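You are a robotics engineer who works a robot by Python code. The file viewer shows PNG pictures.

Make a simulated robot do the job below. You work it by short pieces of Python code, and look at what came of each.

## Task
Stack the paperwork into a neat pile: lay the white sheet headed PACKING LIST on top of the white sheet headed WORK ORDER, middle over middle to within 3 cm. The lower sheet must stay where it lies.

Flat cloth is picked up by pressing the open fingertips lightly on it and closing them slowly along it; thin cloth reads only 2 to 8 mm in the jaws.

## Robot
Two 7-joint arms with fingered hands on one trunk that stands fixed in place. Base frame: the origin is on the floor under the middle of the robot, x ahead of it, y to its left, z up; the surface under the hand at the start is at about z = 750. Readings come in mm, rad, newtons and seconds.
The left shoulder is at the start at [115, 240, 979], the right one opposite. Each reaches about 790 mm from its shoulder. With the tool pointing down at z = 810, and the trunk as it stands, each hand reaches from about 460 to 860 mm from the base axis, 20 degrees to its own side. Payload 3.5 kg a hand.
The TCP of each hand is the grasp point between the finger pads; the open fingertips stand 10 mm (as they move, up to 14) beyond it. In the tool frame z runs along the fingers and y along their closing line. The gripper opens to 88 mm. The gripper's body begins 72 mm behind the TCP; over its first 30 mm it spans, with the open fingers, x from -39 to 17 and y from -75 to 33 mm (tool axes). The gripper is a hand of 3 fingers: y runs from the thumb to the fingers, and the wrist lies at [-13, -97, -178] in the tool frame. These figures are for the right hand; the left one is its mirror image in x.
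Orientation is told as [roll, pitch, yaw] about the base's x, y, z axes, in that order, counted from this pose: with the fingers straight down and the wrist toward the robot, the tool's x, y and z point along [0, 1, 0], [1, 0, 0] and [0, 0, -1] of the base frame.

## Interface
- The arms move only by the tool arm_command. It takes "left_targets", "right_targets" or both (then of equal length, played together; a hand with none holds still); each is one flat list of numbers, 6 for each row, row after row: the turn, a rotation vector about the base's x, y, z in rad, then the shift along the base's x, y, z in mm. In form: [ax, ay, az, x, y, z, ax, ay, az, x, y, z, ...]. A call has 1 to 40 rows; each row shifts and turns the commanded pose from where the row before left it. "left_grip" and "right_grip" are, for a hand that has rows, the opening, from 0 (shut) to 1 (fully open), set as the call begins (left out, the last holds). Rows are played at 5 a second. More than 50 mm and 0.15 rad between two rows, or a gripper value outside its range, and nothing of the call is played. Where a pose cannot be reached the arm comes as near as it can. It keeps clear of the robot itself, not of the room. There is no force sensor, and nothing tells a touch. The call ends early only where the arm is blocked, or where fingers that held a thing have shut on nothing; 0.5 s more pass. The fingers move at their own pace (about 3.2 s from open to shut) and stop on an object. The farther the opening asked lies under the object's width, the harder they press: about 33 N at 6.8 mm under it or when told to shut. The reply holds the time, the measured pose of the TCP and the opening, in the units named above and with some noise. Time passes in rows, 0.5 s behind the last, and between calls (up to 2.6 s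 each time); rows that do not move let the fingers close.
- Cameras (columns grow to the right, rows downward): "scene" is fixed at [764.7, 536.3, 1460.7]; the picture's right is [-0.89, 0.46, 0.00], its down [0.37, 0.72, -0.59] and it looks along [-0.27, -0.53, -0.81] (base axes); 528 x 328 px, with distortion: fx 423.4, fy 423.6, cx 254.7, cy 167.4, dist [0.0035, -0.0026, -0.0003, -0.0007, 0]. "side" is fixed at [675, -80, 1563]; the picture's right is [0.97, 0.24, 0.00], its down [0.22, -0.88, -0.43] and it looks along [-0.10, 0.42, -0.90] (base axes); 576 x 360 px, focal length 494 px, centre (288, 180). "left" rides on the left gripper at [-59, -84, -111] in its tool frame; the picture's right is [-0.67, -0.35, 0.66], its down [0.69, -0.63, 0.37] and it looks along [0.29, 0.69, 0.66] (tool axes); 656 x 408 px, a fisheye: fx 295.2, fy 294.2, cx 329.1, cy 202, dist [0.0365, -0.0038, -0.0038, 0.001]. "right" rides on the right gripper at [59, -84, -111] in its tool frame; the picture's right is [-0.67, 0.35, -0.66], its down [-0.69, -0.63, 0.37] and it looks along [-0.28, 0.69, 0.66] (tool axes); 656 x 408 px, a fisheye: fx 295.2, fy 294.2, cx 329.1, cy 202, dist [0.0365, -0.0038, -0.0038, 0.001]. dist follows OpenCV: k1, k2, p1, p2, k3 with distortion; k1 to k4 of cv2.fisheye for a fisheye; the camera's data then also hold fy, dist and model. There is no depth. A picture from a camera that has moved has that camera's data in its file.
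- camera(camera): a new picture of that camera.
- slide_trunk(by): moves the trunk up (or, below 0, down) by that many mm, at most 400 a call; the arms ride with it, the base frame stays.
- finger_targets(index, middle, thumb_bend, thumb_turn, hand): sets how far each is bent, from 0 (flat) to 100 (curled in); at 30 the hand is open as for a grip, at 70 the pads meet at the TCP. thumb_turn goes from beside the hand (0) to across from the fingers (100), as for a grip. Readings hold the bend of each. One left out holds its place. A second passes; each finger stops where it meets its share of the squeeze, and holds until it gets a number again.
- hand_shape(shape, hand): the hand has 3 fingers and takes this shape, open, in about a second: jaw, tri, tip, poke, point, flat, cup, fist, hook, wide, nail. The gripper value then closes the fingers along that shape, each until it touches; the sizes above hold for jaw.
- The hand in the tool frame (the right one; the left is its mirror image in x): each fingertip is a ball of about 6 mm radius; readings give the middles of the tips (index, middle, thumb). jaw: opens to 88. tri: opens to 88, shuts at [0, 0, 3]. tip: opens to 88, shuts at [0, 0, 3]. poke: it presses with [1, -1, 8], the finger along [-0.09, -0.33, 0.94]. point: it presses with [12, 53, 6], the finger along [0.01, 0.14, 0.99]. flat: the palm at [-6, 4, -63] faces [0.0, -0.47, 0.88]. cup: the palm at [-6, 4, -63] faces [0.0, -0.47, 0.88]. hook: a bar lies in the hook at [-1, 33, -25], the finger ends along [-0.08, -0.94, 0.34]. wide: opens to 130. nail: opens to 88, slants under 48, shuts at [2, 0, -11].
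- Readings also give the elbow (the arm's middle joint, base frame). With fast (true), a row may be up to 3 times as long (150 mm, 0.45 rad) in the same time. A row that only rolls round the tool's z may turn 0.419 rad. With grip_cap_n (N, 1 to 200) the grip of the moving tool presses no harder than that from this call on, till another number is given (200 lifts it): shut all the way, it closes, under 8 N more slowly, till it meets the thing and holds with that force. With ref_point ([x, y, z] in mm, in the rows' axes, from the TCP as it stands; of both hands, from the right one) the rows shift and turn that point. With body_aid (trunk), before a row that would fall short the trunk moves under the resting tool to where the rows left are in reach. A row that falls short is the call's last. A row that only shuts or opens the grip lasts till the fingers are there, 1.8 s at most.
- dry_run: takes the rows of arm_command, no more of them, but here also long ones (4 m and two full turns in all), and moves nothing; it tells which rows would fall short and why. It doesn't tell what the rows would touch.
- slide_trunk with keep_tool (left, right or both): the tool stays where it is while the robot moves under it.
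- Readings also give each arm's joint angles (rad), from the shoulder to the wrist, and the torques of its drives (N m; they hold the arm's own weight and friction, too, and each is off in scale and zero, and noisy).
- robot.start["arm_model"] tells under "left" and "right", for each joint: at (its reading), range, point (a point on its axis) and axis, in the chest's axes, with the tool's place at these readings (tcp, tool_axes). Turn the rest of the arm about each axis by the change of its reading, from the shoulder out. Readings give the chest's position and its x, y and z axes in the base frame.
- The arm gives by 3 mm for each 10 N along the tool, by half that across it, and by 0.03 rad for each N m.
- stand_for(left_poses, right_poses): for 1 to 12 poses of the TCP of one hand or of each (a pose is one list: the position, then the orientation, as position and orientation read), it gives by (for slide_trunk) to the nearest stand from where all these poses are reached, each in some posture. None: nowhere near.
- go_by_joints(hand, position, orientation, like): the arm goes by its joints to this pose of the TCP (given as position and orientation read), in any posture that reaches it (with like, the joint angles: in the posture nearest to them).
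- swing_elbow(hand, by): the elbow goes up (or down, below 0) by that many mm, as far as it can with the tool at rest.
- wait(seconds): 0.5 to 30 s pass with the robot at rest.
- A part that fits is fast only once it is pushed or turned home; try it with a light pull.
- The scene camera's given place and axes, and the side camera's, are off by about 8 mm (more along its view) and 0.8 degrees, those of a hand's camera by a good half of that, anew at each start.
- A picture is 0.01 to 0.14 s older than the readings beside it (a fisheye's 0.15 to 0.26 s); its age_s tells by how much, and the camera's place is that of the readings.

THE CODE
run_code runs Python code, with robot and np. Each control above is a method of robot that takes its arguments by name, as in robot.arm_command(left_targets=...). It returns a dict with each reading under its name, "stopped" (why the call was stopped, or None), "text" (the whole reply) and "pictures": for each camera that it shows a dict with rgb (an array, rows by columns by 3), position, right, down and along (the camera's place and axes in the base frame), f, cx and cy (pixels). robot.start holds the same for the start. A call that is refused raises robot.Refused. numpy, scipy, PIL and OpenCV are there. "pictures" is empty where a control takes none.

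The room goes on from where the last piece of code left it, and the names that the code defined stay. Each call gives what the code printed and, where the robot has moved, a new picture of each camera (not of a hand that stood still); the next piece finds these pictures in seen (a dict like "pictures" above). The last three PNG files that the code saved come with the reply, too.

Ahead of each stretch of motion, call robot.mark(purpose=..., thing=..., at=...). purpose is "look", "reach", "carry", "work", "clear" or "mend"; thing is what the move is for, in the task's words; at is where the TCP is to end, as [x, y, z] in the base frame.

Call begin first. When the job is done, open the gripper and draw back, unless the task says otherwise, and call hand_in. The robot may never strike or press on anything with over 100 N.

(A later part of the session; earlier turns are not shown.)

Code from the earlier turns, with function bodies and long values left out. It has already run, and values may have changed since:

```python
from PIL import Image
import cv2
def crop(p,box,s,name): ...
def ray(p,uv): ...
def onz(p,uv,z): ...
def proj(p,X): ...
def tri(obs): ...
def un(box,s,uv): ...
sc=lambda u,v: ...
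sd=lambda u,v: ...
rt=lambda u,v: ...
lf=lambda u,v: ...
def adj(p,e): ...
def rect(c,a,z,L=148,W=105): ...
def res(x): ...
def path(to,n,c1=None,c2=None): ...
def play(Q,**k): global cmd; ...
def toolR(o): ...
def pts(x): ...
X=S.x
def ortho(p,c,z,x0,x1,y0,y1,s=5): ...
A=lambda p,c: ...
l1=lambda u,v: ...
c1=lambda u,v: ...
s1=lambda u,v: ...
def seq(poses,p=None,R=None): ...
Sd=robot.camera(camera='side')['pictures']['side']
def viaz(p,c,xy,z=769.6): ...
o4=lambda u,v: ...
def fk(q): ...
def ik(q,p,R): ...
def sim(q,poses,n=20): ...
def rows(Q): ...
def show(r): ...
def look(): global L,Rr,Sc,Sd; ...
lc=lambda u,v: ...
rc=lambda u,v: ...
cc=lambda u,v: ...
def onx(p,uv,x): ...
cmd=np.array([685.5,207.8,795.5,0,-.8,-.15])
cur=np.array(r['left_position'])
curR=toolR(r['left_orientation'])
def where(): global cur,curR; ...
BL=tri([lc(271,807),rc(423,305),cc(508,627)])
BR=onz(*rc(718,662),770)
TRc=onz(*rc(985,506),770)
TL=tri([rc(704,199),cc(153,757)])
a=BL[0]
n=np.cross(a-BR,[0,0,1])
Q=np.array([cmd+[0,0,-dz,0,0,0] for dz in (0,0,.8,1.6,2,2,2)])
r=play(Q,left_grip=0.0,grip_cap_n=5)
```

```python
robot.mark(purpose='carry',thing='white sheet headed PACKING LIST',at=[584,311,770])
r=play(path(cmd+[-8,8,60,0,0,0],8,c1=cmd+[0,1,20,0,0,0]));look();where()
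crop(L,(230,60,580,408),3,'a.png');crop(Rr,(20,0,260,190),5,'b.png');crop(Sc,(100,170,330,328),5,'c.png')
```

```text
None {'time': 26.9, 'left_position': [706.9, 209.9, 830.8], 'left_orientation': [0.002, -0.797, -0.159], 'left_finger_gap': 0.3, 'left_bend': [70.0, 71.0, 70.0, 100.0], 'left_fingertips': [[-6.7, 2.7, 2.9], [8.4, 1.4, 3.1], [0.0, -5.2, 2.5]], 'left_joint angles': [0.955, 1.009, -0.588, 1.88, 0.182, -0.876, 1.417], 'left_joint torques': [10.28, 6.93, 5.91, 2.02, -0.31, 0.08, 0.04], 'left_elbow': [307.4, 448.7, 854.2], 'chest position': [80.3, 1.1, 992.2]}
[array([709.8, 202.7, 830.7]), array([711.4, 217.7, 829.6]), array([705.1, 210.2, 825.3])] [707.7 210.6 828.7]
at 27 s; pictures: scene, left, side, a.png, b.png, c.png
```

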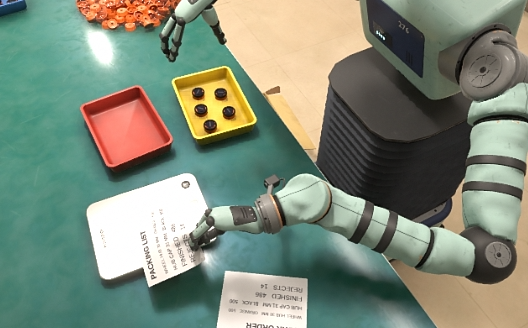

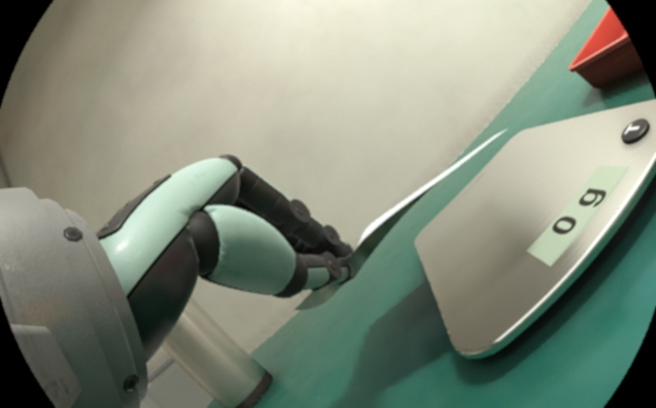

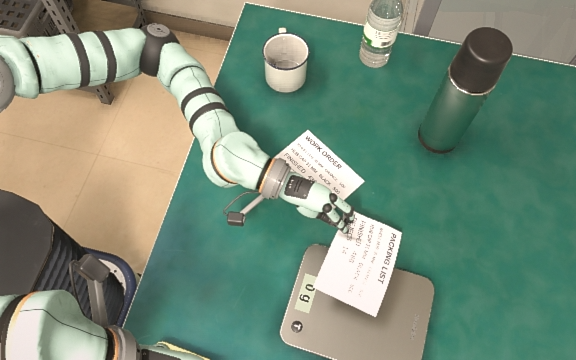

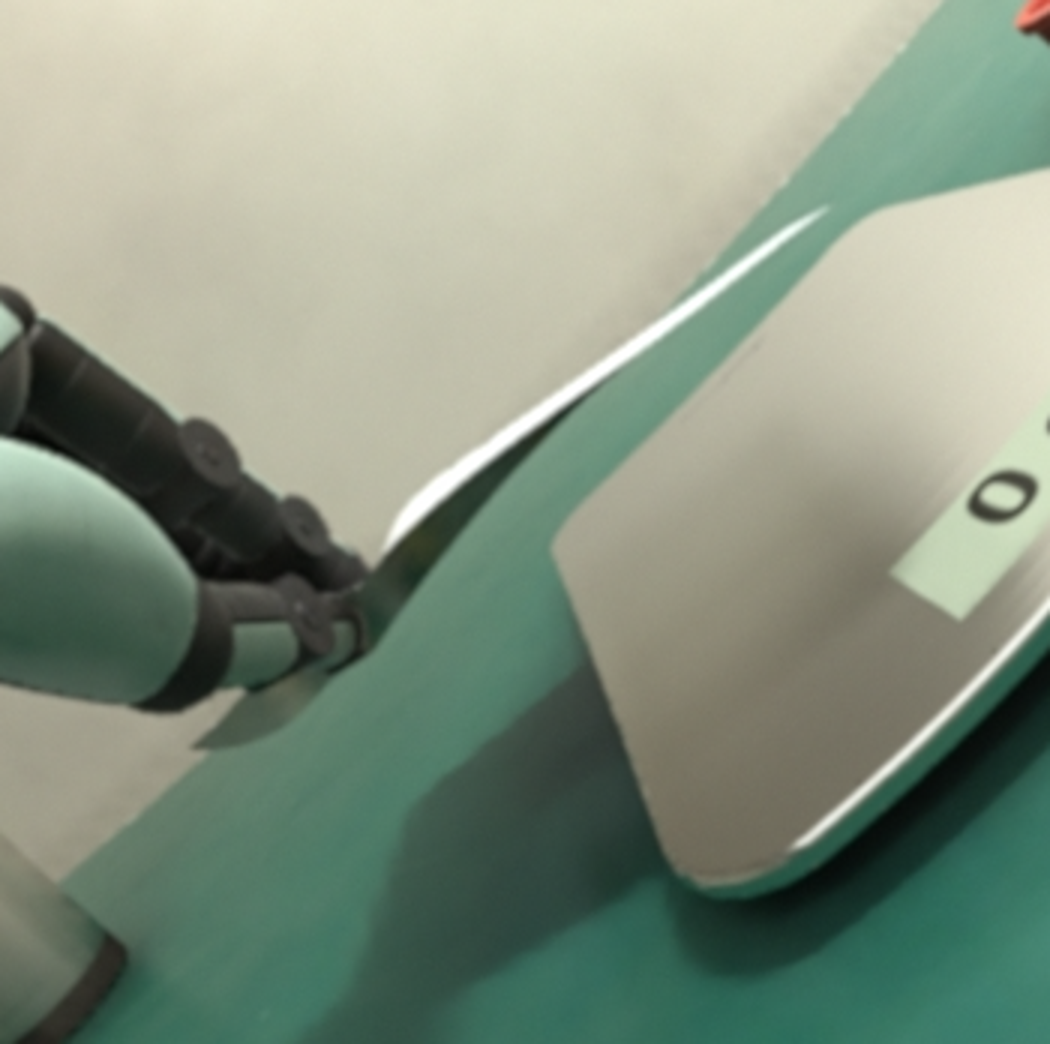

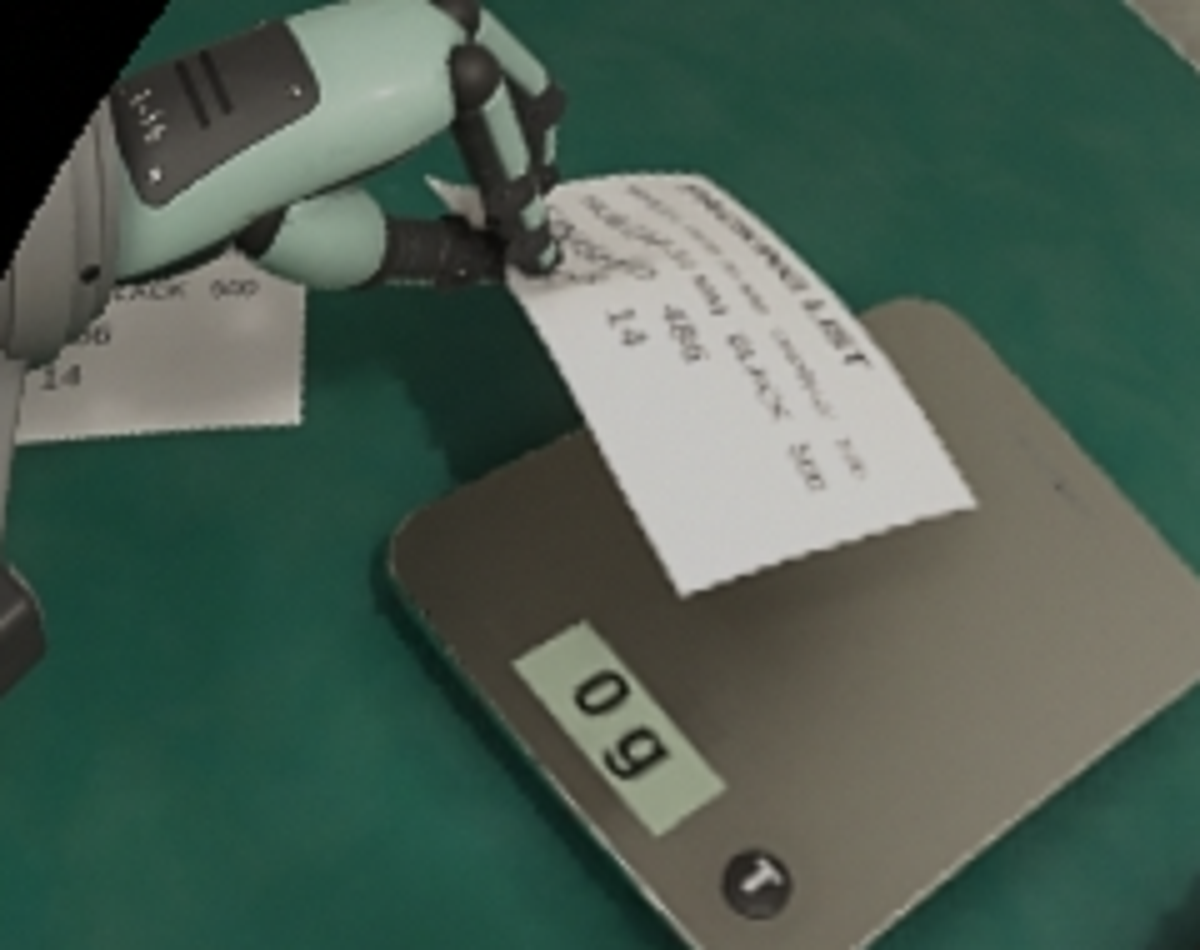

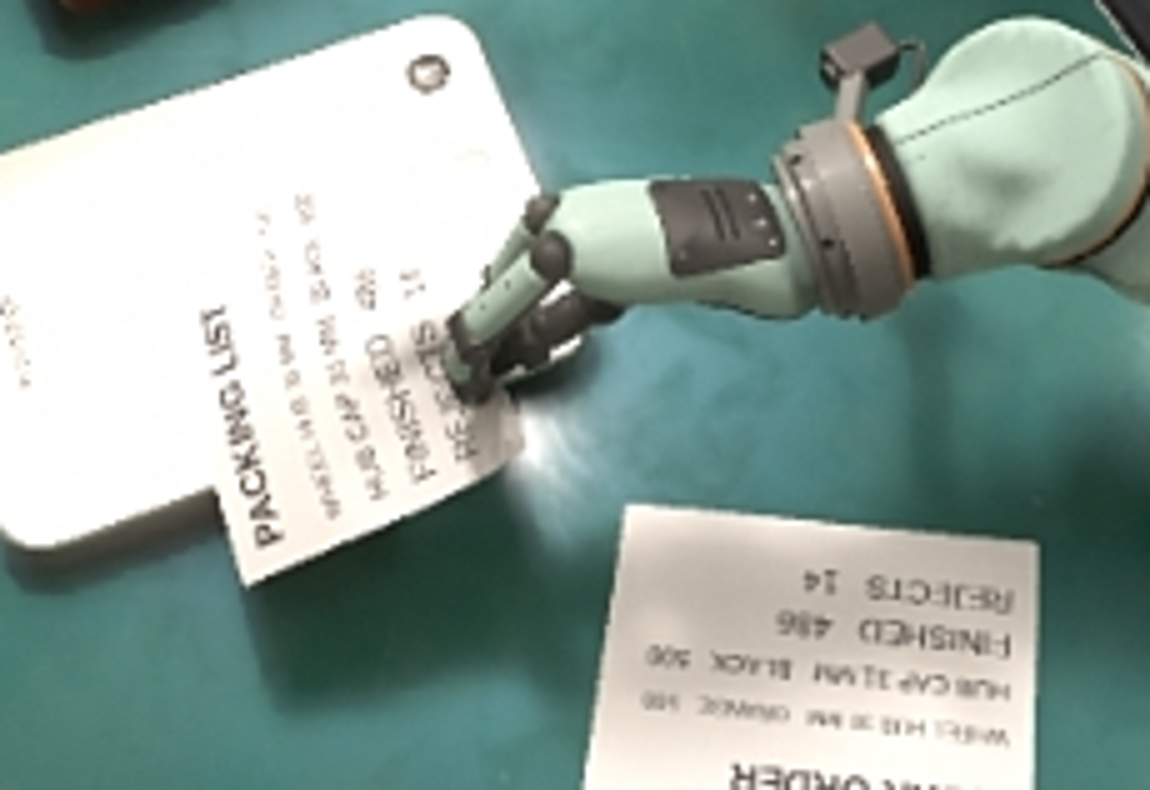

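```python
crop(Sd,(300,195,420,325),8,'a.png')
lc=lambda u,v:(A(L,'left'),un((230,60),3,(u,v)))
rc=lambda u,v:(A(Rr,'right'),un((20,0),5,(u,v)))
cc=lambda u,v:(A(Sc,'scene'),un((100,170),5,(u,v)))
ss=lambda u,v:(A(Sd,'side'),(u,v))
C={'BL':tri([lc(190,748),rc(424,177),cc(524,440)]),'BR':tri([lc(832,205),rc(683,597),ss(313.3,283.5)]),'TR':tri([rc(978,506),ss(375.3,316.3)]),'TL':tri([rc(703,175),cc(246,587),ss(404,229.5)])}
print(C)
W=rect(X[:2],X[2],X[3]);print(W)
ks=list(C);a=np.array([C[k][0][:2] for k in ks]);b=np.array([W[k][:2] for k in ks])
a0,b0=a-a.mean(0),b-b.mean(0);th=np.arctan2((a0[:,0]*b0[:,1]-a0[:,1]*b0[:,0]).sum(),(a0*b0).sum())
R2=np.array([[np.cos(th),-np.sin(th)],[np.sin(th),np.cos(th)]]);g=b.mean(0)+R2@(cur[:2]-a.mean(0));print(th,g)
CH=np.array(r['chest position']);CA=np.array(r['chest axes']).T
for pt in (-.8,-.65,-.5):
    ps=[[*g,825,0,-.8,-.15+th],[*g,768,0,pt,-.15+th],[*(g-40*np.array([.54,.84])),775,0,pt,-.15+th]]
    sim(r['left_joint angles'],[[*cur,*r['left_orientation']]]+ps)
    print(robot.dry_run(left_targets=seq(ps))['text'])
```

```text
{'BL': (array([704.3, 243.9, 827.9]), [1.3, 0.4, 1.4]), 'BR': (array([682.4, 108.3, 820.7]), [0.0, 2.6, 2.6]), 'TR': (array([782.6,  88.3, 806.1]), [0.5, 0.5]), 'TL': (array([804.8, 235.6, 799.1]), [2.6, 1.7, 2.9])}
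{'TL': array([607.1, 414.1, 750.6]), 'TR': array([731.4, 333.8, 750.6]), 'BR': array([674.4, 245.6, 750.6]), 'BL': array([550.1, 325.9, 750.6])}
1.1472610358967446 [588.4 313.3]
[588.4 313.3 825. ] [0.78, 0.4, -0.31, 1.99, -0.16, -2.26, 1.77] elbow [283.4 315.1 731.7] wrist [471.9 156.3 879.4]
[588.4 313.3 768. ] [0.7, 0.4, -0.37, 1.9, -0.22, -2.18, 1.9] elbow [259.8 321.1 720.4] wrist [471.9 156.3 822.4]
[566.8 279.7 775. ] [0.69, 0.32, -0.42, 1.96, -0.27, -2.27, 1.89] elbow [254.4 296.5 711.2] wrist [450.3 122.7 829.4]
every row is in reach
left fingertips at the last pose, as now bent (base frame): [[575.0, 280.0, 774.0], [562.0, 287.0, 773.0], [567.0, 279.0, 769.0]]
[588.4 313.3 825. ] [0.78, 0.4, -0.31, 1.99, -0.16, -2.26, 1.77] elbow [283.4 315.1 731.7] wrist [471.9 156.3 879.4]
[588.4 313.3 768. ] [0.72, 0.34, -0.27, 1.94, -0.1, -2.21, 1.82] elbow [265.  306.  718.7] wrist [477.5 165.  851. ]
[566.8 279.7 775. ] [0.71, 0.26, -0.32, 2.0, -0.15, -2.31, 1.82] elbow [259.  279.7 710.4] wrist [455.9 131.4 858. ]
every row is in reach
left fingertips at the last pose, as now bent (base frame): [[575.0, 280.0, 773.0], [562.0, 287.0, 773.0], [567.0, 278.0, 769.0]]
[588.4 313.3 825. ] [0.78, 0.4, -0.31, 1.99, -0.16, -2.26, 1.77] elbow [283.4 315.1 731.7] wrist [471.9 156.3 879.4]
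[588.4 313.3 768. ] [0.75, 0.28, -0.15, 1.95, 0.01, -2.26, 1.74] elbow [272.9 287.5 718.8] wrist [485.4 177.1 877.6]
[566.8 279.7 775. ] [0.74, 0.19, -0.2, 2.02, -0.04, -2.35, 1.75] elbow [266.1 259.8 711.6] wrist [463.8 143.5 884.7]
every row is in reach
left fingertips at the last pose, as now bent (base frame): [[574.0, 279.0, 773.0], [561.0, 287.0, 772.0], [566.0, 277.0, 769.0]]
at 28 s; pictures: scene, side, a.png
```

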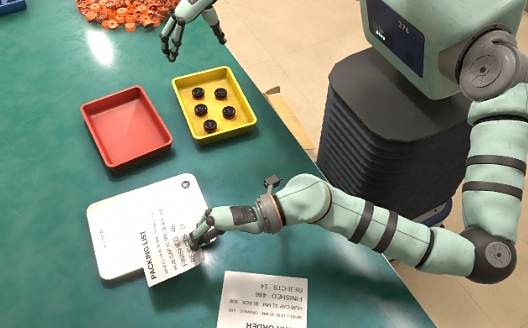

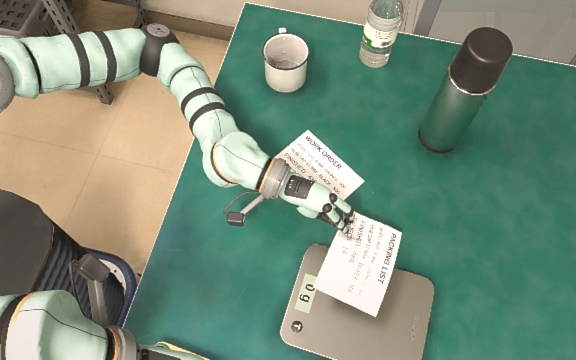

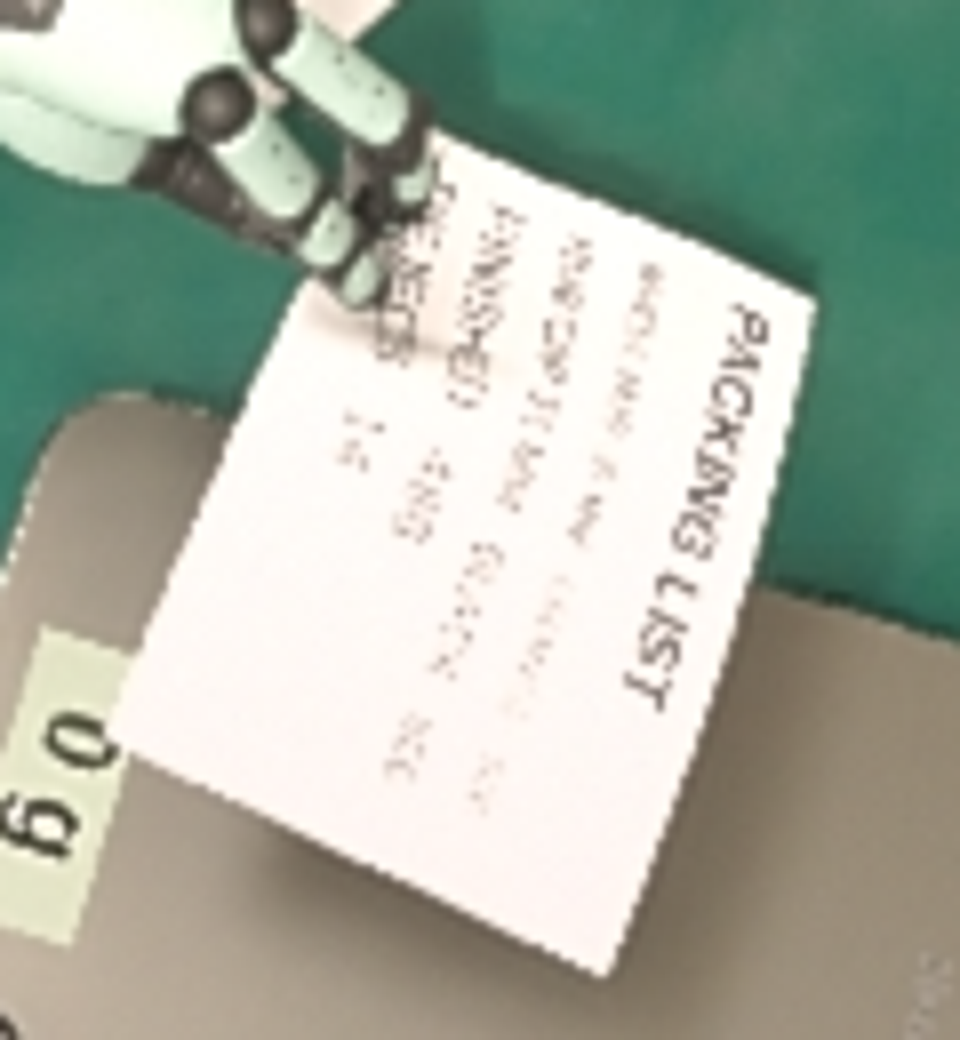

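```python
def clear(q):
    Ps=fk(q)[2];pp=np.r_[np.linspace(Ps[3],Ps[4],10),np.linspace(Ps[4],Ps[5],20)]
    return np.hypot(np.maximum(408-pp[:,0],0),np.maximum(pp[:,2]-750,0)).min()
def swing(q,dz):
    q=np.array(q,float);t0,Rt0,P0,_=fk(q)
    for _ in range(400):
        t,Rt,Ps,As=fk(q)
        if Ps[3][2]-P0[3][2]>=dz:break
        J=np.r_[np.cross(As,(t-Ps)/1000).T,As.T*.3];n=np.linalg.svd(J)[2][-1]
        if fk(q+.01*n)[2][3][2]<Ps[3][2]:n=-n
        q=ik(q+.01*n,t0,Rt0)
    return q
for dz in (0,80,120,160):
    q=swing(r['left_joint angles'],dz);print('swing',dz,np.round(q,2).tolist())
    ps=[[*cur,*r['left_orientation']],[*g,812,0,-.75,1.0],[*g,768,0,-.65,1.0],[*(g-30*np.array([.54,.84])),772,0,-.6,1.0]]
    for i in range(3):
        q=sim(q,ps[i:i+2]);print('   clear',round(clear(q)))
```

```text
swing 0 [0.96, 1.01, -0.59, 1.88, 0.18, -0.88, 1.42]
[588.4 313.3 812. ] [0.77, 0.38, -0.3, 1.98, -0.12, -2.27, 1.79] elbow [280.8 312.5 729.4] wrist [474.  158.5 876.1]
   clear 45
[588.4 313.3 768. ] [0.72, 0.35, -0.27, 1.94, -0.09, -2.23, 1.83] elbow [266.1 307.8 719.8] wrist [477.9 164.6 851. ]
   clear 36
[572.2 288.1 772. ] [0.72, 0.26, -0.27, 1.99, -0.09, -2.31, 1.81] elbow [263.3 282.3 712.9] wrist [464.1 143.1 864.1]
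   clear 44
swing 80 [1.25, 1.22, -1.04, 1.89, 0.07, -0.92, 1.88]
[588.4 313.3 812. ] [0.87, 0.63, -0.51, 1.99, 0.44, -2.7, 2.32] elbow [306.9 367.8 772.3] wrist [474.  158.5 876.2]
   clear 55
[588.4 313.3 768. ] [0.83, 0.62, -0.51, 1.94, 0.47, -2.63, 2.36] elbow [295.2 368.3 763.2] wrist [478.  164.6 851. ]
   clear 46
[572.2 288.1 772. ] [0.81, 0.5, -0.46, 1.99, 0.47, -2.73, 2.34] elbow [290.9 339.3 745.4] wrist [464.1 143.1 864.1]
   clear 47
swing 120 [1.46, 1.27, -1.34, 1.9, 0.03, -0.96, 2.1]
[588.4 313.3 812. ] [0.93, 0.72, -0.6, 1.99, 0.81, -2.98, 2.68] elbow [317.8 385.4 794.4] wrist [474.  158.4 876.2]
   clear 65
[588.4 313.3 768. ] [0.91, 0.74, -0.64, 1.95, 0.84, -2.87, 2.72] elbow [310.9 390.9 792.1] wrist [478.  164.6 851. ]
   clear 57
[572.2 288.1 772. ] [0.86, 0.59, -0.54, 2.0, 0.83, -3.01, 2.69] elbow [302.  357.3 762.2] wrist [464.1 143.1 864.2]
   clear 50
swing 160 [1.71, 1.29, -1.66, 1.9, -0.01, -1.0, 2.33]
[588.4 313.3 812. ] [0.93, 0.72, -0.6, 1.99, 1.15, -3.33, 3.02] elbow [317.2 384.4 793.1] wrist [474.  158.4 876.2]
   clear 64
[588.4 313.3 768. ] [0.95, 0.79, -0.71, 1.95, 1.26, -3.22, 3.13] elbow [318.3 399.4 806.8] wrist [478.  164.6 851. ]
   clear 65
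[572.2 288.1 772. ] [0.85, 0.58, -0.53, 2.0, 1.13, -3.33, 2.99] elbow [300.7 355.3 760.1] wrist [464.2 143.1 864.2]
   clear 50
at 28 s; pictures: none, as the robot has not moved
```

```python
for pt in (-.5,-.4,-.3,-.2):
    q=np.array(r['left_joint angles']);print('pitch',pt)
    ps=[[*cur,*r['left_orientation']],[*g,850,0,pt,1.0],[*g,765,0,pt,1.0],[*(g-25*np.array([.54,.84])),768,0,pt,1.0]]
    for i in range(3):
        q=sim(q,ps[i:i+2]);print('   clear',round(clear(q)))
    Rn=toolR([0,pt,1.0])@curR.T
    print({k:Rn@(C[k][0]-cur) for k in C})
Ps=fk(r['left_joint angles'])[2];im=cv2.resize(Sd['rgb'],None,fx=3,fy=3,interpolation=cv2.INTER_CUBIC)
q_=A(Sd,'side')
for p in np.r_[Ps[3:4],np.linspace(Ps[4],Ps[5],5)]:
    uv=proj(q_,p)[0];rad=40*q_['f']/((p-q_['position'])@q_['along']);cv2.circle(im,tuple((uv*3+1).astype(int)),int(rad*3),(255,0,0),1)
Image.fromarray(im[:800,300:1200]).save('a.png')
```

```text
pitch -0.5
[588.4 313.3 850. ] [0.93, 0.34, -0.12, 2.02, 0.3, -2.6, 1.81] elbow [322.3 291.9 753.3] wrist [485.8 176.8 959.7]
   clear 57
[588.4 313.3 765. ] [0.77, 0.4, -0.25, 1.95, 0.23, -2.41, 1.96] elbow [281.2 319.3 731.7] wrist [485.8 176.8 874.7]
   clear 42
[574.9 292.3 768. ] [0.77, 0.34, -0.27, 1.99, 0.2, -2.48, 1.97] elbow [277.3 300.7 724.1] wrist [472.3 155.8 877.7]
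   clear 45
{'BL': array([-32.5,  10.8,  -0.5]), 'BR': array([ 81.9, -65.4,  -7.1]), 'TR': array([135.7,  11. , -50.9]), 'TL': array([  8.6,  88.7, -57.5])}
pitch -0.4
[588.4 313.3 850. ] [0.97, 0.31, -0.05, 2.01, 0.44, -2.71, 1.86] elbow [330.8 282.2 758.4] wrist [492.1 186.8 976.1]
   clear 57
[588.4 313.3 765. ] [0.8, 0.4, -0.19, 1.95, 0.38, -2.5, 1.98] elbow [288.5 316.7 735.4] wrist [492.1 186.8 891.1]
   clear 44
[574.9 292.3 768. ] [0.79, 0.32, -0.21, 1.99, 0.35, -2.57, 2.0] elbow [284.5 296.4 727.4] wrist [478.6 165.8 894.1]
   clear 46
{'BL': array([-32.5,  10.8,   0.3]), 'BR': array([ 81.5, -66. ,  -6. ]), 'TR': array([132.8,   6.3, -58.9]), 'TL': array([  5.3,  83.5, -65.1])}
pitch -0.3
[588.4 313.3 850. ] [1.01, 0.27, 0.03, 1.99, 0.57, -2.82, 1.91] elbow [339.2 270.6 764. ] wrist [499.4 198.  991.3]
   clear 57
[588.4 313.3 765. ] [0.83, 0.39, -0.13, 1.94, 0.54, -2.59, 2.02] elbow [296.  313.7 739.5] wrist [499.4 198.  906.3]
   clear 44
[574.9 292.3 768. ] [0.82, 0.31, -0.14, 1.99, 0.51, -2.66, 2.04] elbow [291.8 291.3 730.8] wrist [485.9 177.  909.3]
   clear 46
{'BL': array([-32.5,  10.9,   1.2]), 'BR': array([ 81.2, -66.4,  -4.8]), 'TR': array([129.4,   1.1, -66.3]), 'TL': array([  1.6,  77.7, -72.1])}
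pitch -0.2
[588.4 313.3 850. ] [1.05, 0.23, 0.12, 1.96, 0.71, -2.96, 1.97] elbow [347.8 255.9 770.5] wrist [ 507.4  210.5 1005.1]
   clear 57
[588.4 313.3 765. ] [0.85, 0.38, -0.07, 1.92, 0.7, -2.69, 2.08] elbow [303.6 310.3 743.8] wrist [507.4 210.5 920.1]
   clear 45
[574.9 292.3 768. ] [0.85, 0.29, -0.07, 1.97, 0.67, -2.77, 2.1] elbow [299.3 284.9 734.5] wrist [493.9 189.5 923.1]
   clear 45
{'BL': array([-32.4,  11. ,   2. ]), 'BR': array([ 81. , -66.8,  -3.6]), 'TR': array([125.6,  -4.8, -73.1]), 'TL': array([ -2.5,  71.4, -78.4])}
at 28 s; pictures: a.png
```

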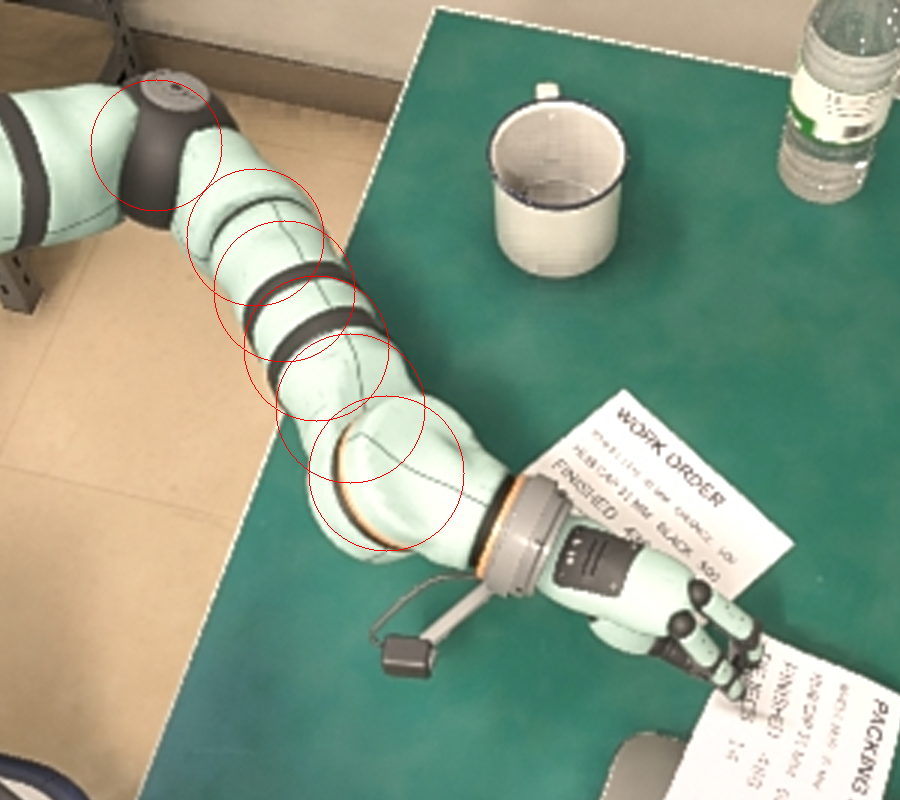

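```python
CH0=np.array(r['chest position'])
for dz in (70,100,130):
  for pt in (-.65,):
    q=np.array(r['left_joint angles']);print('trunk',dz,'pitch',pt)
    for s in np.linspace(0,1,10):
        CH=CH0+[0,0,dz*s];q=ik(q,cur,curR)
    print(np.round(q,2).tolist())
    ps=[[*cur,*r['left_orientation']],[*g,820,0,pt,1.0],[*g,765,0,pt,1.0],[*(g-25*np.array([.54,.84])),768,0,pt+.2,1.0],[*(g-45*np.array([.54,.84])),880,0,-.3,.5]]
    for i in range(4):
        q=sim(q,ps[i:i+2]);print('   clear',round(clear(q)))
CH=CH0
```

```text
trunk 70 pitch -0.65
[0.85, 0.89, -0.6, 1.75, -0.08, -0.73, 1.46]
[588.4 313.3 820. ] [0.68, 0.27, -0.22, 1.9, -0.25, -2.07, 1.74] elbow [250.4 287.5 777.7] wrist [477.9 164.6 903. ]
   clear 85
[588.4 313.3 765. ] [0.62, 0.28, -0.27, 1.79, -0.3, -1.98, 1.86] elbow [232.7 293.4 771.4] wrist [477.9 164.6 848. ]
   clear 62
[574.9 292.3 768. ] [0.63, 0.17, -0.17, 1.88, -0.16, -2.08, 1.75] elbow [234.1 262.4 767.7] wrist [475.3 160.6 886. ]
   clear 79
[564.1 275.5 880. ] [0.77, 0.17, 0.08, 2.25, 0.44, -2.28, 1.2] elbow [272.8 260.2 785.1] wrist [ 430.7  217.  1021.3]
   clear 120
trunk 100 pitch -0.65
[0.81, 0.83, -0.59, 1.69, -0.2, -0.66, 1.48]
[588.4 313.3 820. ] [0.63, 0.22, -0.2, 1.84, -0.36, -1.95, 1.73] elbow [234.4 276.6 799.3] wrist [477.9 164.6 903. ]
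   clear 99
[588.4 313.3 765. ] [0.58, 0.23, -0.25, 1.71, -0.42, -1.86, 1.86] elbow [220.5 280.8 795. ] wrist [477.9 164.6 848. ]
   clear 72
[574.9 292.3 768. ] [0.59, 0.13, -0.16, 1.81, -0.26, -1.95, 1.73] elbow [220.1 253.6 792.2] wrist [475.3 160.6 886. ]
   clear 92
[564.1 275.5 880. ] [0.68, 0.16, 0.05, 2.23, 0.35, -2.13, 1.16] elbow [248.9 264.7 803.9] wrist [ 430.7  217.  1021.3]
   clear 141
trunk 130 pitch -0.65
[0.77, 0.77, -0.57, 1.61, -0.34, -0.59, 1.51]
[588.4 313.3 820. ] [0.59, 0.16, -0.18, 1.78, -0.47, -1.83, 1.73] elbow [220.5 264.3 823.1] wrist [477.9 164.6 903. ]
   clear 113
[588.4 313.3 765. ] [0.56, 0.17, -0.22, 1.62, -0.53, -1.74, 1.87] elbow [211.  267.3 820.4] wrist [477.9 164.6 848. ]
   clear 81
[574.9 292.3 768. ] [0.56, 0.08, -0.13, 1.74, -0.37, -1.82, 1.73] elbow [208.6 243.4 818.4] wrist [475.3 160.6 886. ]
   clear 104
[564.1 275.5 880. ] [0.61, 0.15, 0.03, 2.2, 0.26, -1.99, 1.13] elbow [226.4 265.9 825.2] wrist [ 430.7  217.  1021.3]
   clear 161
at 28 s; pictures: none, as the robot has not moved
```

```python
robot.mark(purpose='carry',thing='white sheet headed PACKING LIST',at=[588,313,766])
r=robot.slide_trunk(by=100,keep_tool='left');show(r)
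CH=np.array(r['chest position']);CA=np.array(r['chest axes']).T;print(r['chest axes'])
cur=np.array(r['left_position']);curR=toolR(r['left_orientation'])
q=np.array(r['left_joint angles']);pt=-.68
ps=[[*cur,*r['left_orientation']],[*g,820,0,pt,1.0],[*g,765,0,pt,1.0],[*(g-25*np.array([.54,.84])),768,0,pt+.2,1.0],[*(g-45*np.array([.54,.84])),880,0,-.3,.5]]
for i in range(4):
    q=sim(q,ps[i:i+2]);print('   clear',round(clear(q)))
print(robot.dry_run(left_targets=seq(ps[1:]))['text'])
```

```text
None {'time': 29.9, 'left_position': [708.1, 209.7, 829.0], 'left_orientation': [0.001, -0.795, -0.157], 'left_finger_gap': 0.3, 'left_bend': [70.0, 71.0, 70.0, 100.0], 'left_fingertips': [[-6.7, 2.7, 2.9], [8.4, 1.4, 3.1], [0.0, -5.2, 2.5]], 'left_joint angles': [0.768, 0.695, -0.637, 1.421, -0.323, -0.506, 1.491], 'left_joint torques': [12.14, 5.59, 4.68, 3.24, -0.07, -0.03, -0.03], 'left_elbow': [262.0, 389.5, 914.6], 'chest position': [32.8, 0.3, 1106.9]}
[[0.9809, -0.0001, -0.1943], [0.0, 1.0, -0.0005], [0.1943, 0.0005, 0.9809]]
[588.4 313.3 820. ] [0.57, 0.16, -0.2, 1.58, -0.48, -1.78, 1.76] elbow [214.8 261.2 831.9] wrist [476.6 162.6 897.4]
   clear 115
[588.4 313.3 765. ] [0.55, 0.16, -0.24, 1.43, -0.54, -1.71, 1.9] elbow [207.4 262.  828.4] wrist [476.6 162.6 842.4]
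   clear 81
[574.9 292.3 768. ] [0.54, 0.08, -0.15, 1.55, -0.38, -1.78, 1.75] elbow [204.2 241.6 825.9] wrist [473.5 157.7 881. ]
   clear 105
[564.1 275.5 880. ] [0.58, 0.15, 0.02, 2.02, 0.26, -1.93, 1.12] elbow [218.3 266.5 834.2] wrist [ 430.7  217.  1021.3]
   clear 169
every row is in reach
left fingertips at the last pose, as now bent (base frame): [[569.0, 272.0, 879.0], [561.0, 284.0, 879.0], [561.0, 274.0, 877.0]]
at 30 s; pictures: scene, right, side
```

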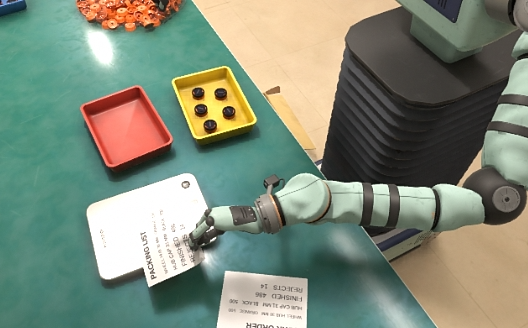

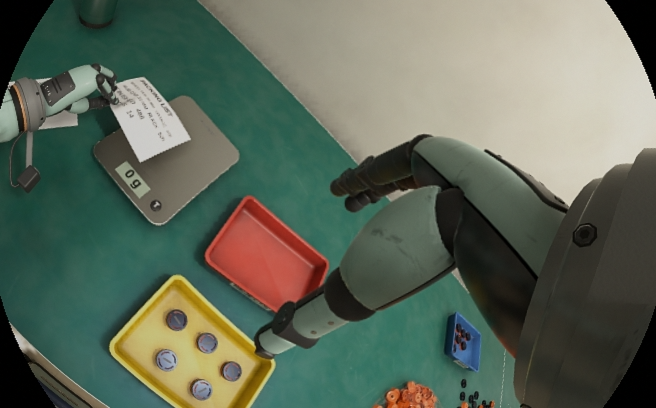

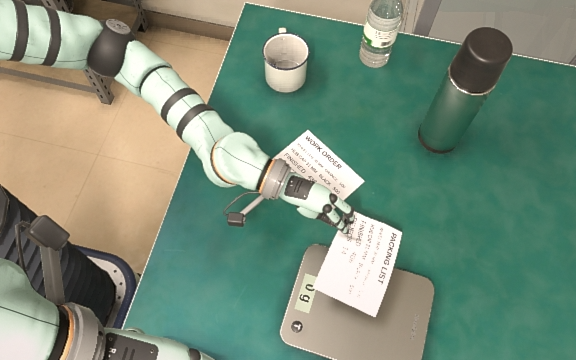

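```python
cmd=np.array([708,210,829.5,0,-.8,-.15])
Q=path([588,313,803,0,-.76,1.01],15,c1=[670,250,835,0,-.79,.25],c2=[595,310,832,0,-.76,.95])
print(np.linalg.norm(np.array(rows(Q)).reshape(-1,6)[:,:3],axis=1).max())
r=play(Q)
def look():
    global L,Rr,Sd,Sc
    L,Rr,Sd,Sc=[robot.camera(camera=c)['pictures'][c] for c in ('left','right','side','scene')]
    crop(L,(230,60,580,408),3,'a.png');crop(Sd,(240,110,390,240),8,'b.png');crop(Sc,(190,230,340,328),8,'c.png')
look();where()
```

```text
0.12494551133069123
None {'time': 35.4, 'left_position': [587.2, 311.8, 802.8], 'left_orientation': [-0.003, -0.758, 1.007], 'left_finger_gap': 0.3, 'left_bend': [71.0, 71.0, 70.0, 100.0], 'left_fingertips': [[-5.7, 0.7, 3.2], [10.2, 1.3, 2.6], [1.8, -5.0, 3.4]], 'left_joint angles': [0.545, 0.143, -0.232, 1.527, -0.609, -1.735, 1.838], 'left_joint torques': [10.05, 1.41, 1.77, 4.48, -0.5, -0.1, -0.02], 'left_elbow': [205.5, 258.6, 828.9], 'chest position': [31.7, 0.9, 1107.8]}
[array([593.5, 311. , 801. ]), array([580.1, 319.6, 801.8]), array([585. , 311.7, 796.9])] [587.2 312.2 803.1]
at 35 s; pictures: scene, left, side, a.png, b.png, c.png
```

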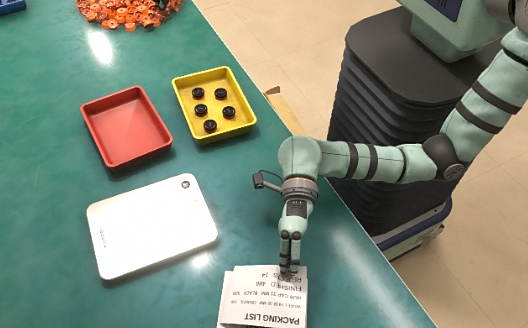

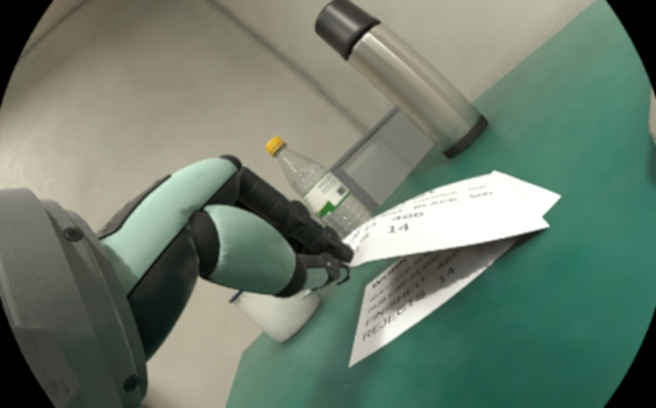

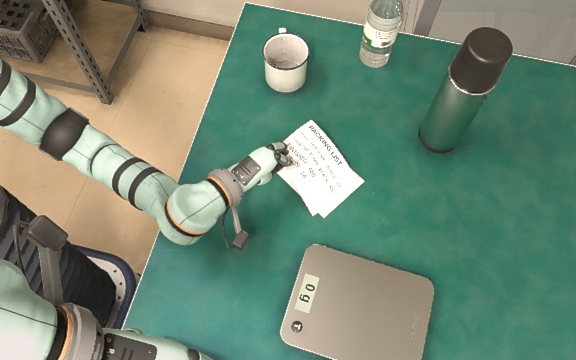

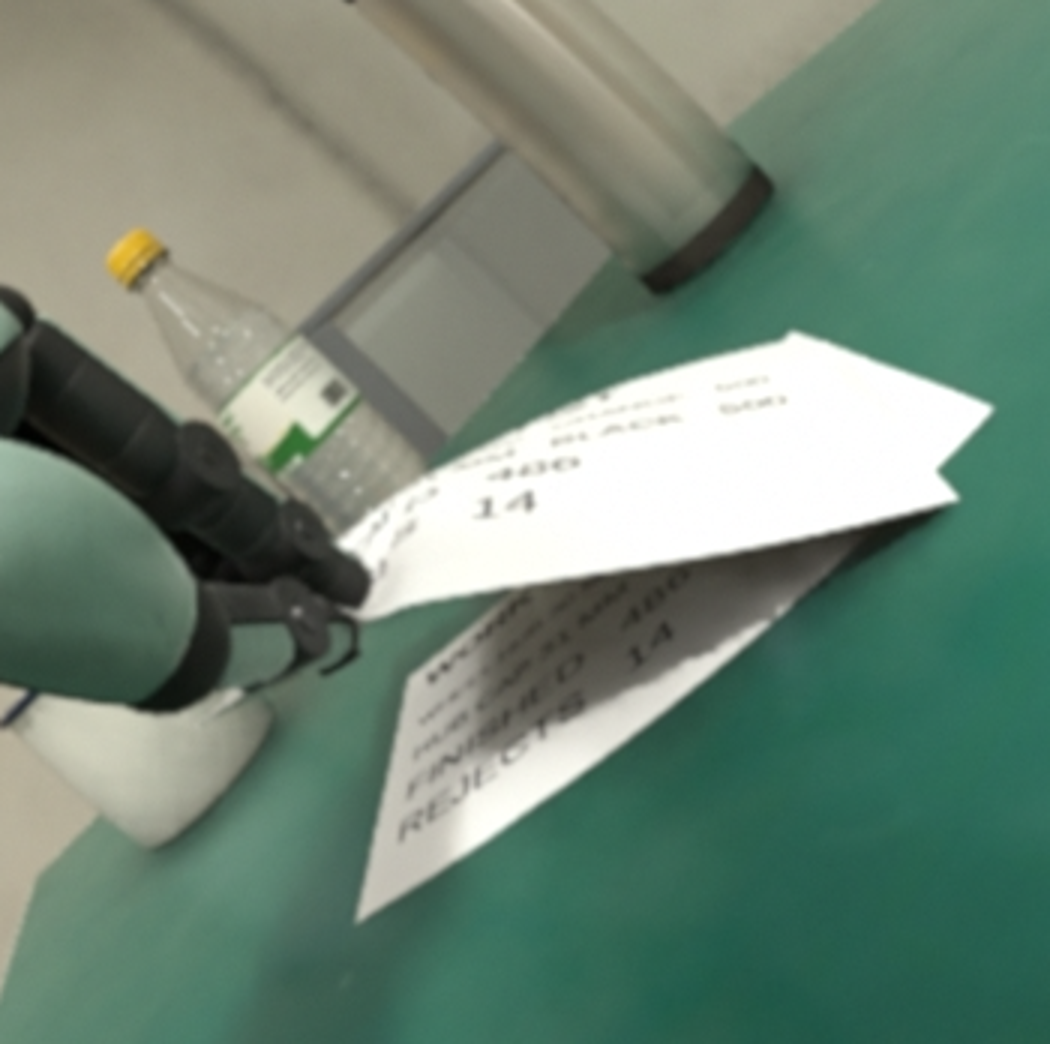

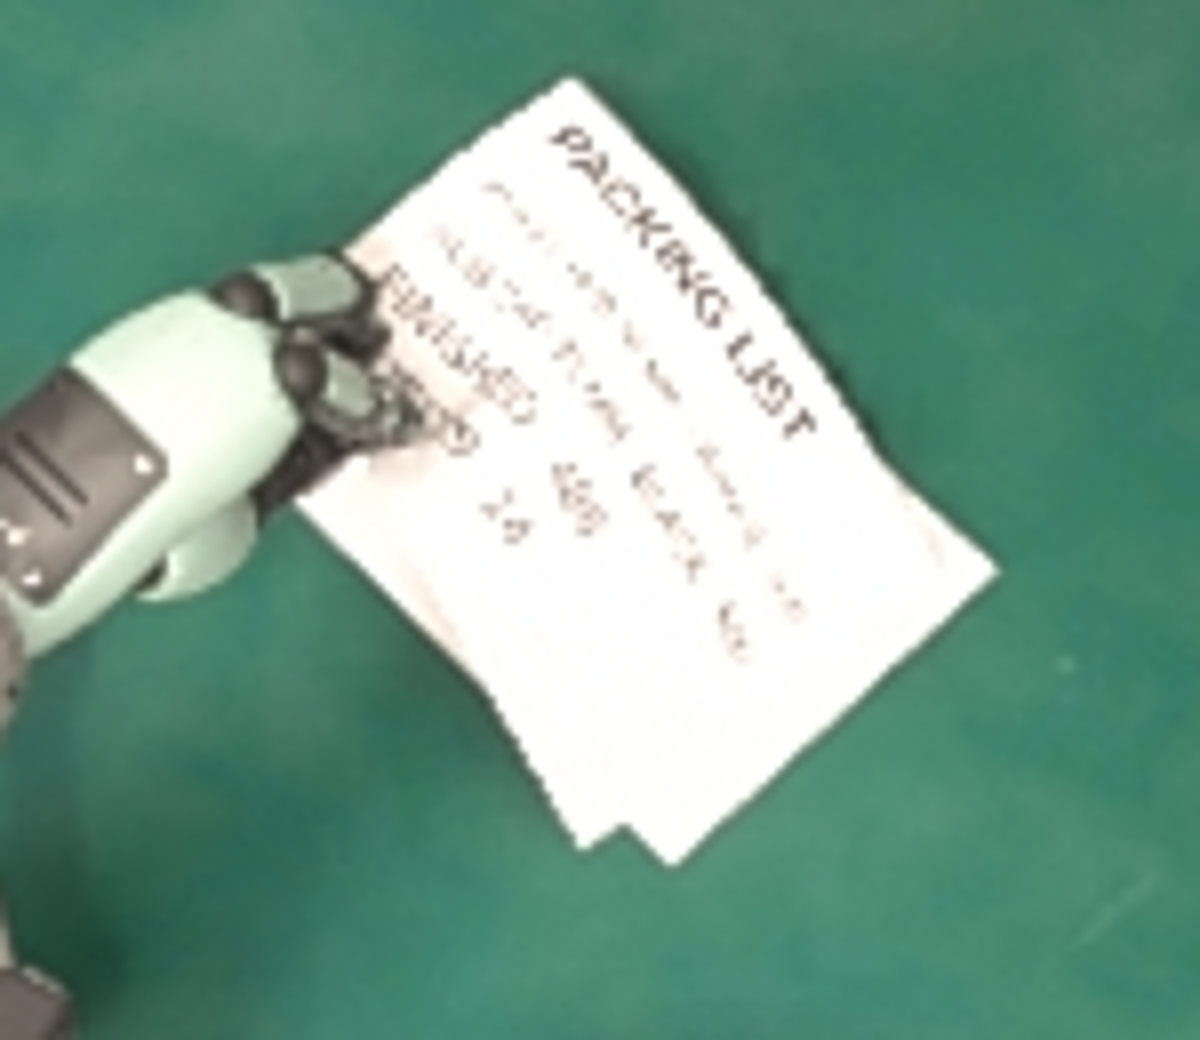

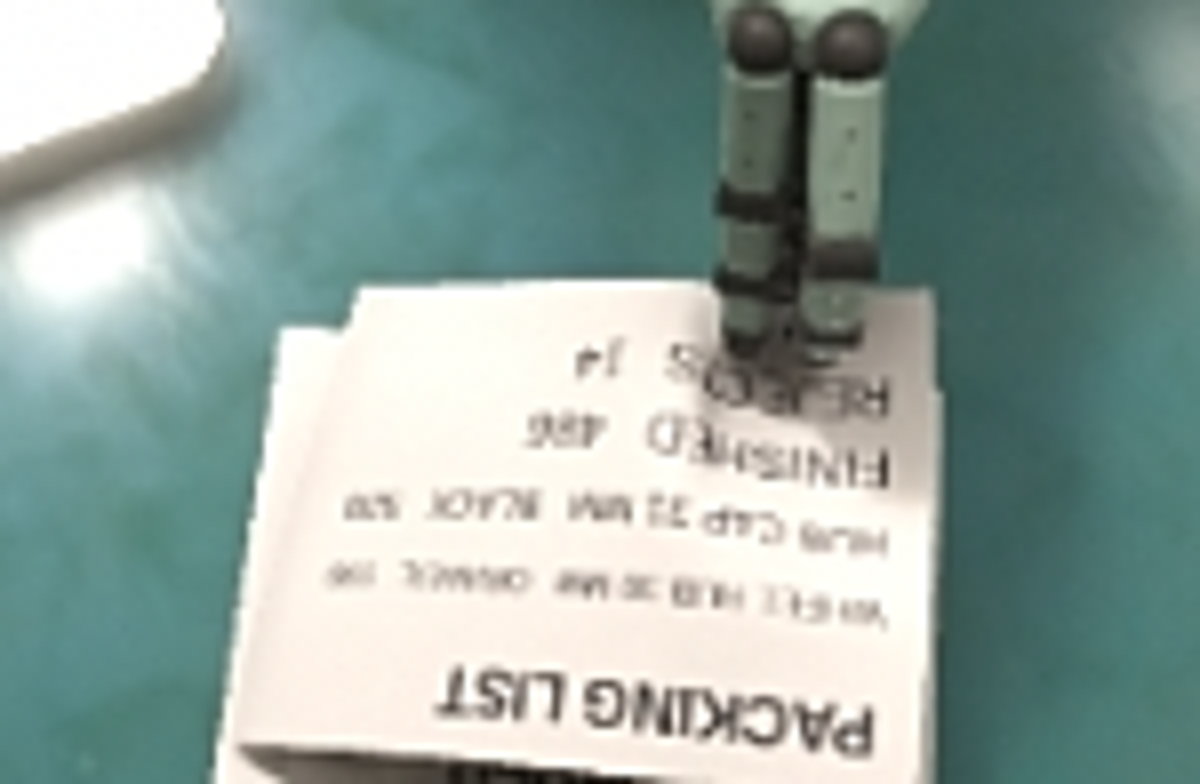

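```python
cc=lambda u,v:(A(Sc,'scene'),un((190,230),8,(u,v)))
ss=lambda u,v:(A(Sd,'side'),un((240,110),8,(u,v)))
C={'BR':tri([lc(960,498),ss(584,852),cc(358,288)]),'TR':tri([cc(236,745),lc(790,340)]),'TL':tri([ss(571,72),cc(926,786)]),'BL':(onz(*cc(933,289),803),0)}
print(C)
print('WO',tri([lc(996,408),ss(673,869),cc(280,326)]),tri([lc(793,329),ss(1001,570)]),onz(*lc(355,925),750.6),W)
print('T',tri([ss(803,433),cc(453,692)]),'14',tri([ss(508,515),cc(605,358),lc(505,505)]))
```

```text
{'BR': (array([654.8, 245.8, 750.9]), [2.0, 1.7, 0.8]), 'TR': (array([721.2, 327.1, 754.7]), [0.8, 0.8]), 'TL': (array([611.1, 407.8, 800.9]), [1.4, 1.4]), 'BL': (array([556.4, 322.3, 803. ]), 0)}
WO (array([674.5, 246.3, 751.1]), [1.8, 1.5, 0.6]) (array([731.1, 333.9, 752.2]), [0.9, 0.9]) [549.1 330.  750.6] {'TL': array([607.1, 414.1, 750.6]), 'TR': array([731.4, 333.8, 750.6]), 'BR': array([674.4, 245.6, 750.6]), 'BL': array([550.1, 325.9, 750.6])}
T (array([680.5, 343.5, 776.5]), [0.8, 0.8]) 14 (array([622.5, 300.4, 792.7]), [1.1, 0.3, 0.9])
at 35 s; pictures: none, as the robot has not moved
```

```python
robot.mark(purpose='carry',thing='white sheet headed PACKING LIST',at=[586,317,772])
r=play(path(cmd+[-1.5,5,-31,0,0,0.01],7));look();where()
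```

```text
None {'time': 37.2, 'left_position': [585.8, 318.4, 772.9], 'left_orientation': [-0.001, -0.757, 1.015], 'left_finger_gap': 0.3, 'left_bend': [71.0, 71.0, 70.0, 100.0], 'left_fingertips': [[-5.7, 0.7, 3.2], [10.2, 1.3, 2.6], [1.8, -5.0, 3.4]], 'left_joint angles': [0.529, 0.141, -0.236, 1.438, -0.648, -1.693, 1.916], 'left_joint torques': [9.13, 1.38, 1.38, 4.43, -0.56, -0.13, 0.03], 'left_elbow': [202.3, 258.9, 826.1], 'chest position': [31.7, 0.9, 1107.8]}
[array([592.1, 317.7, 771.1]), array([578.6, 326.1, 771.9]), array([583.6, 318.2, 767. ])] [584.5 317.8 771.7]
at 37 s; pictures: scene, left, side, a.png, b.png, c.png
```

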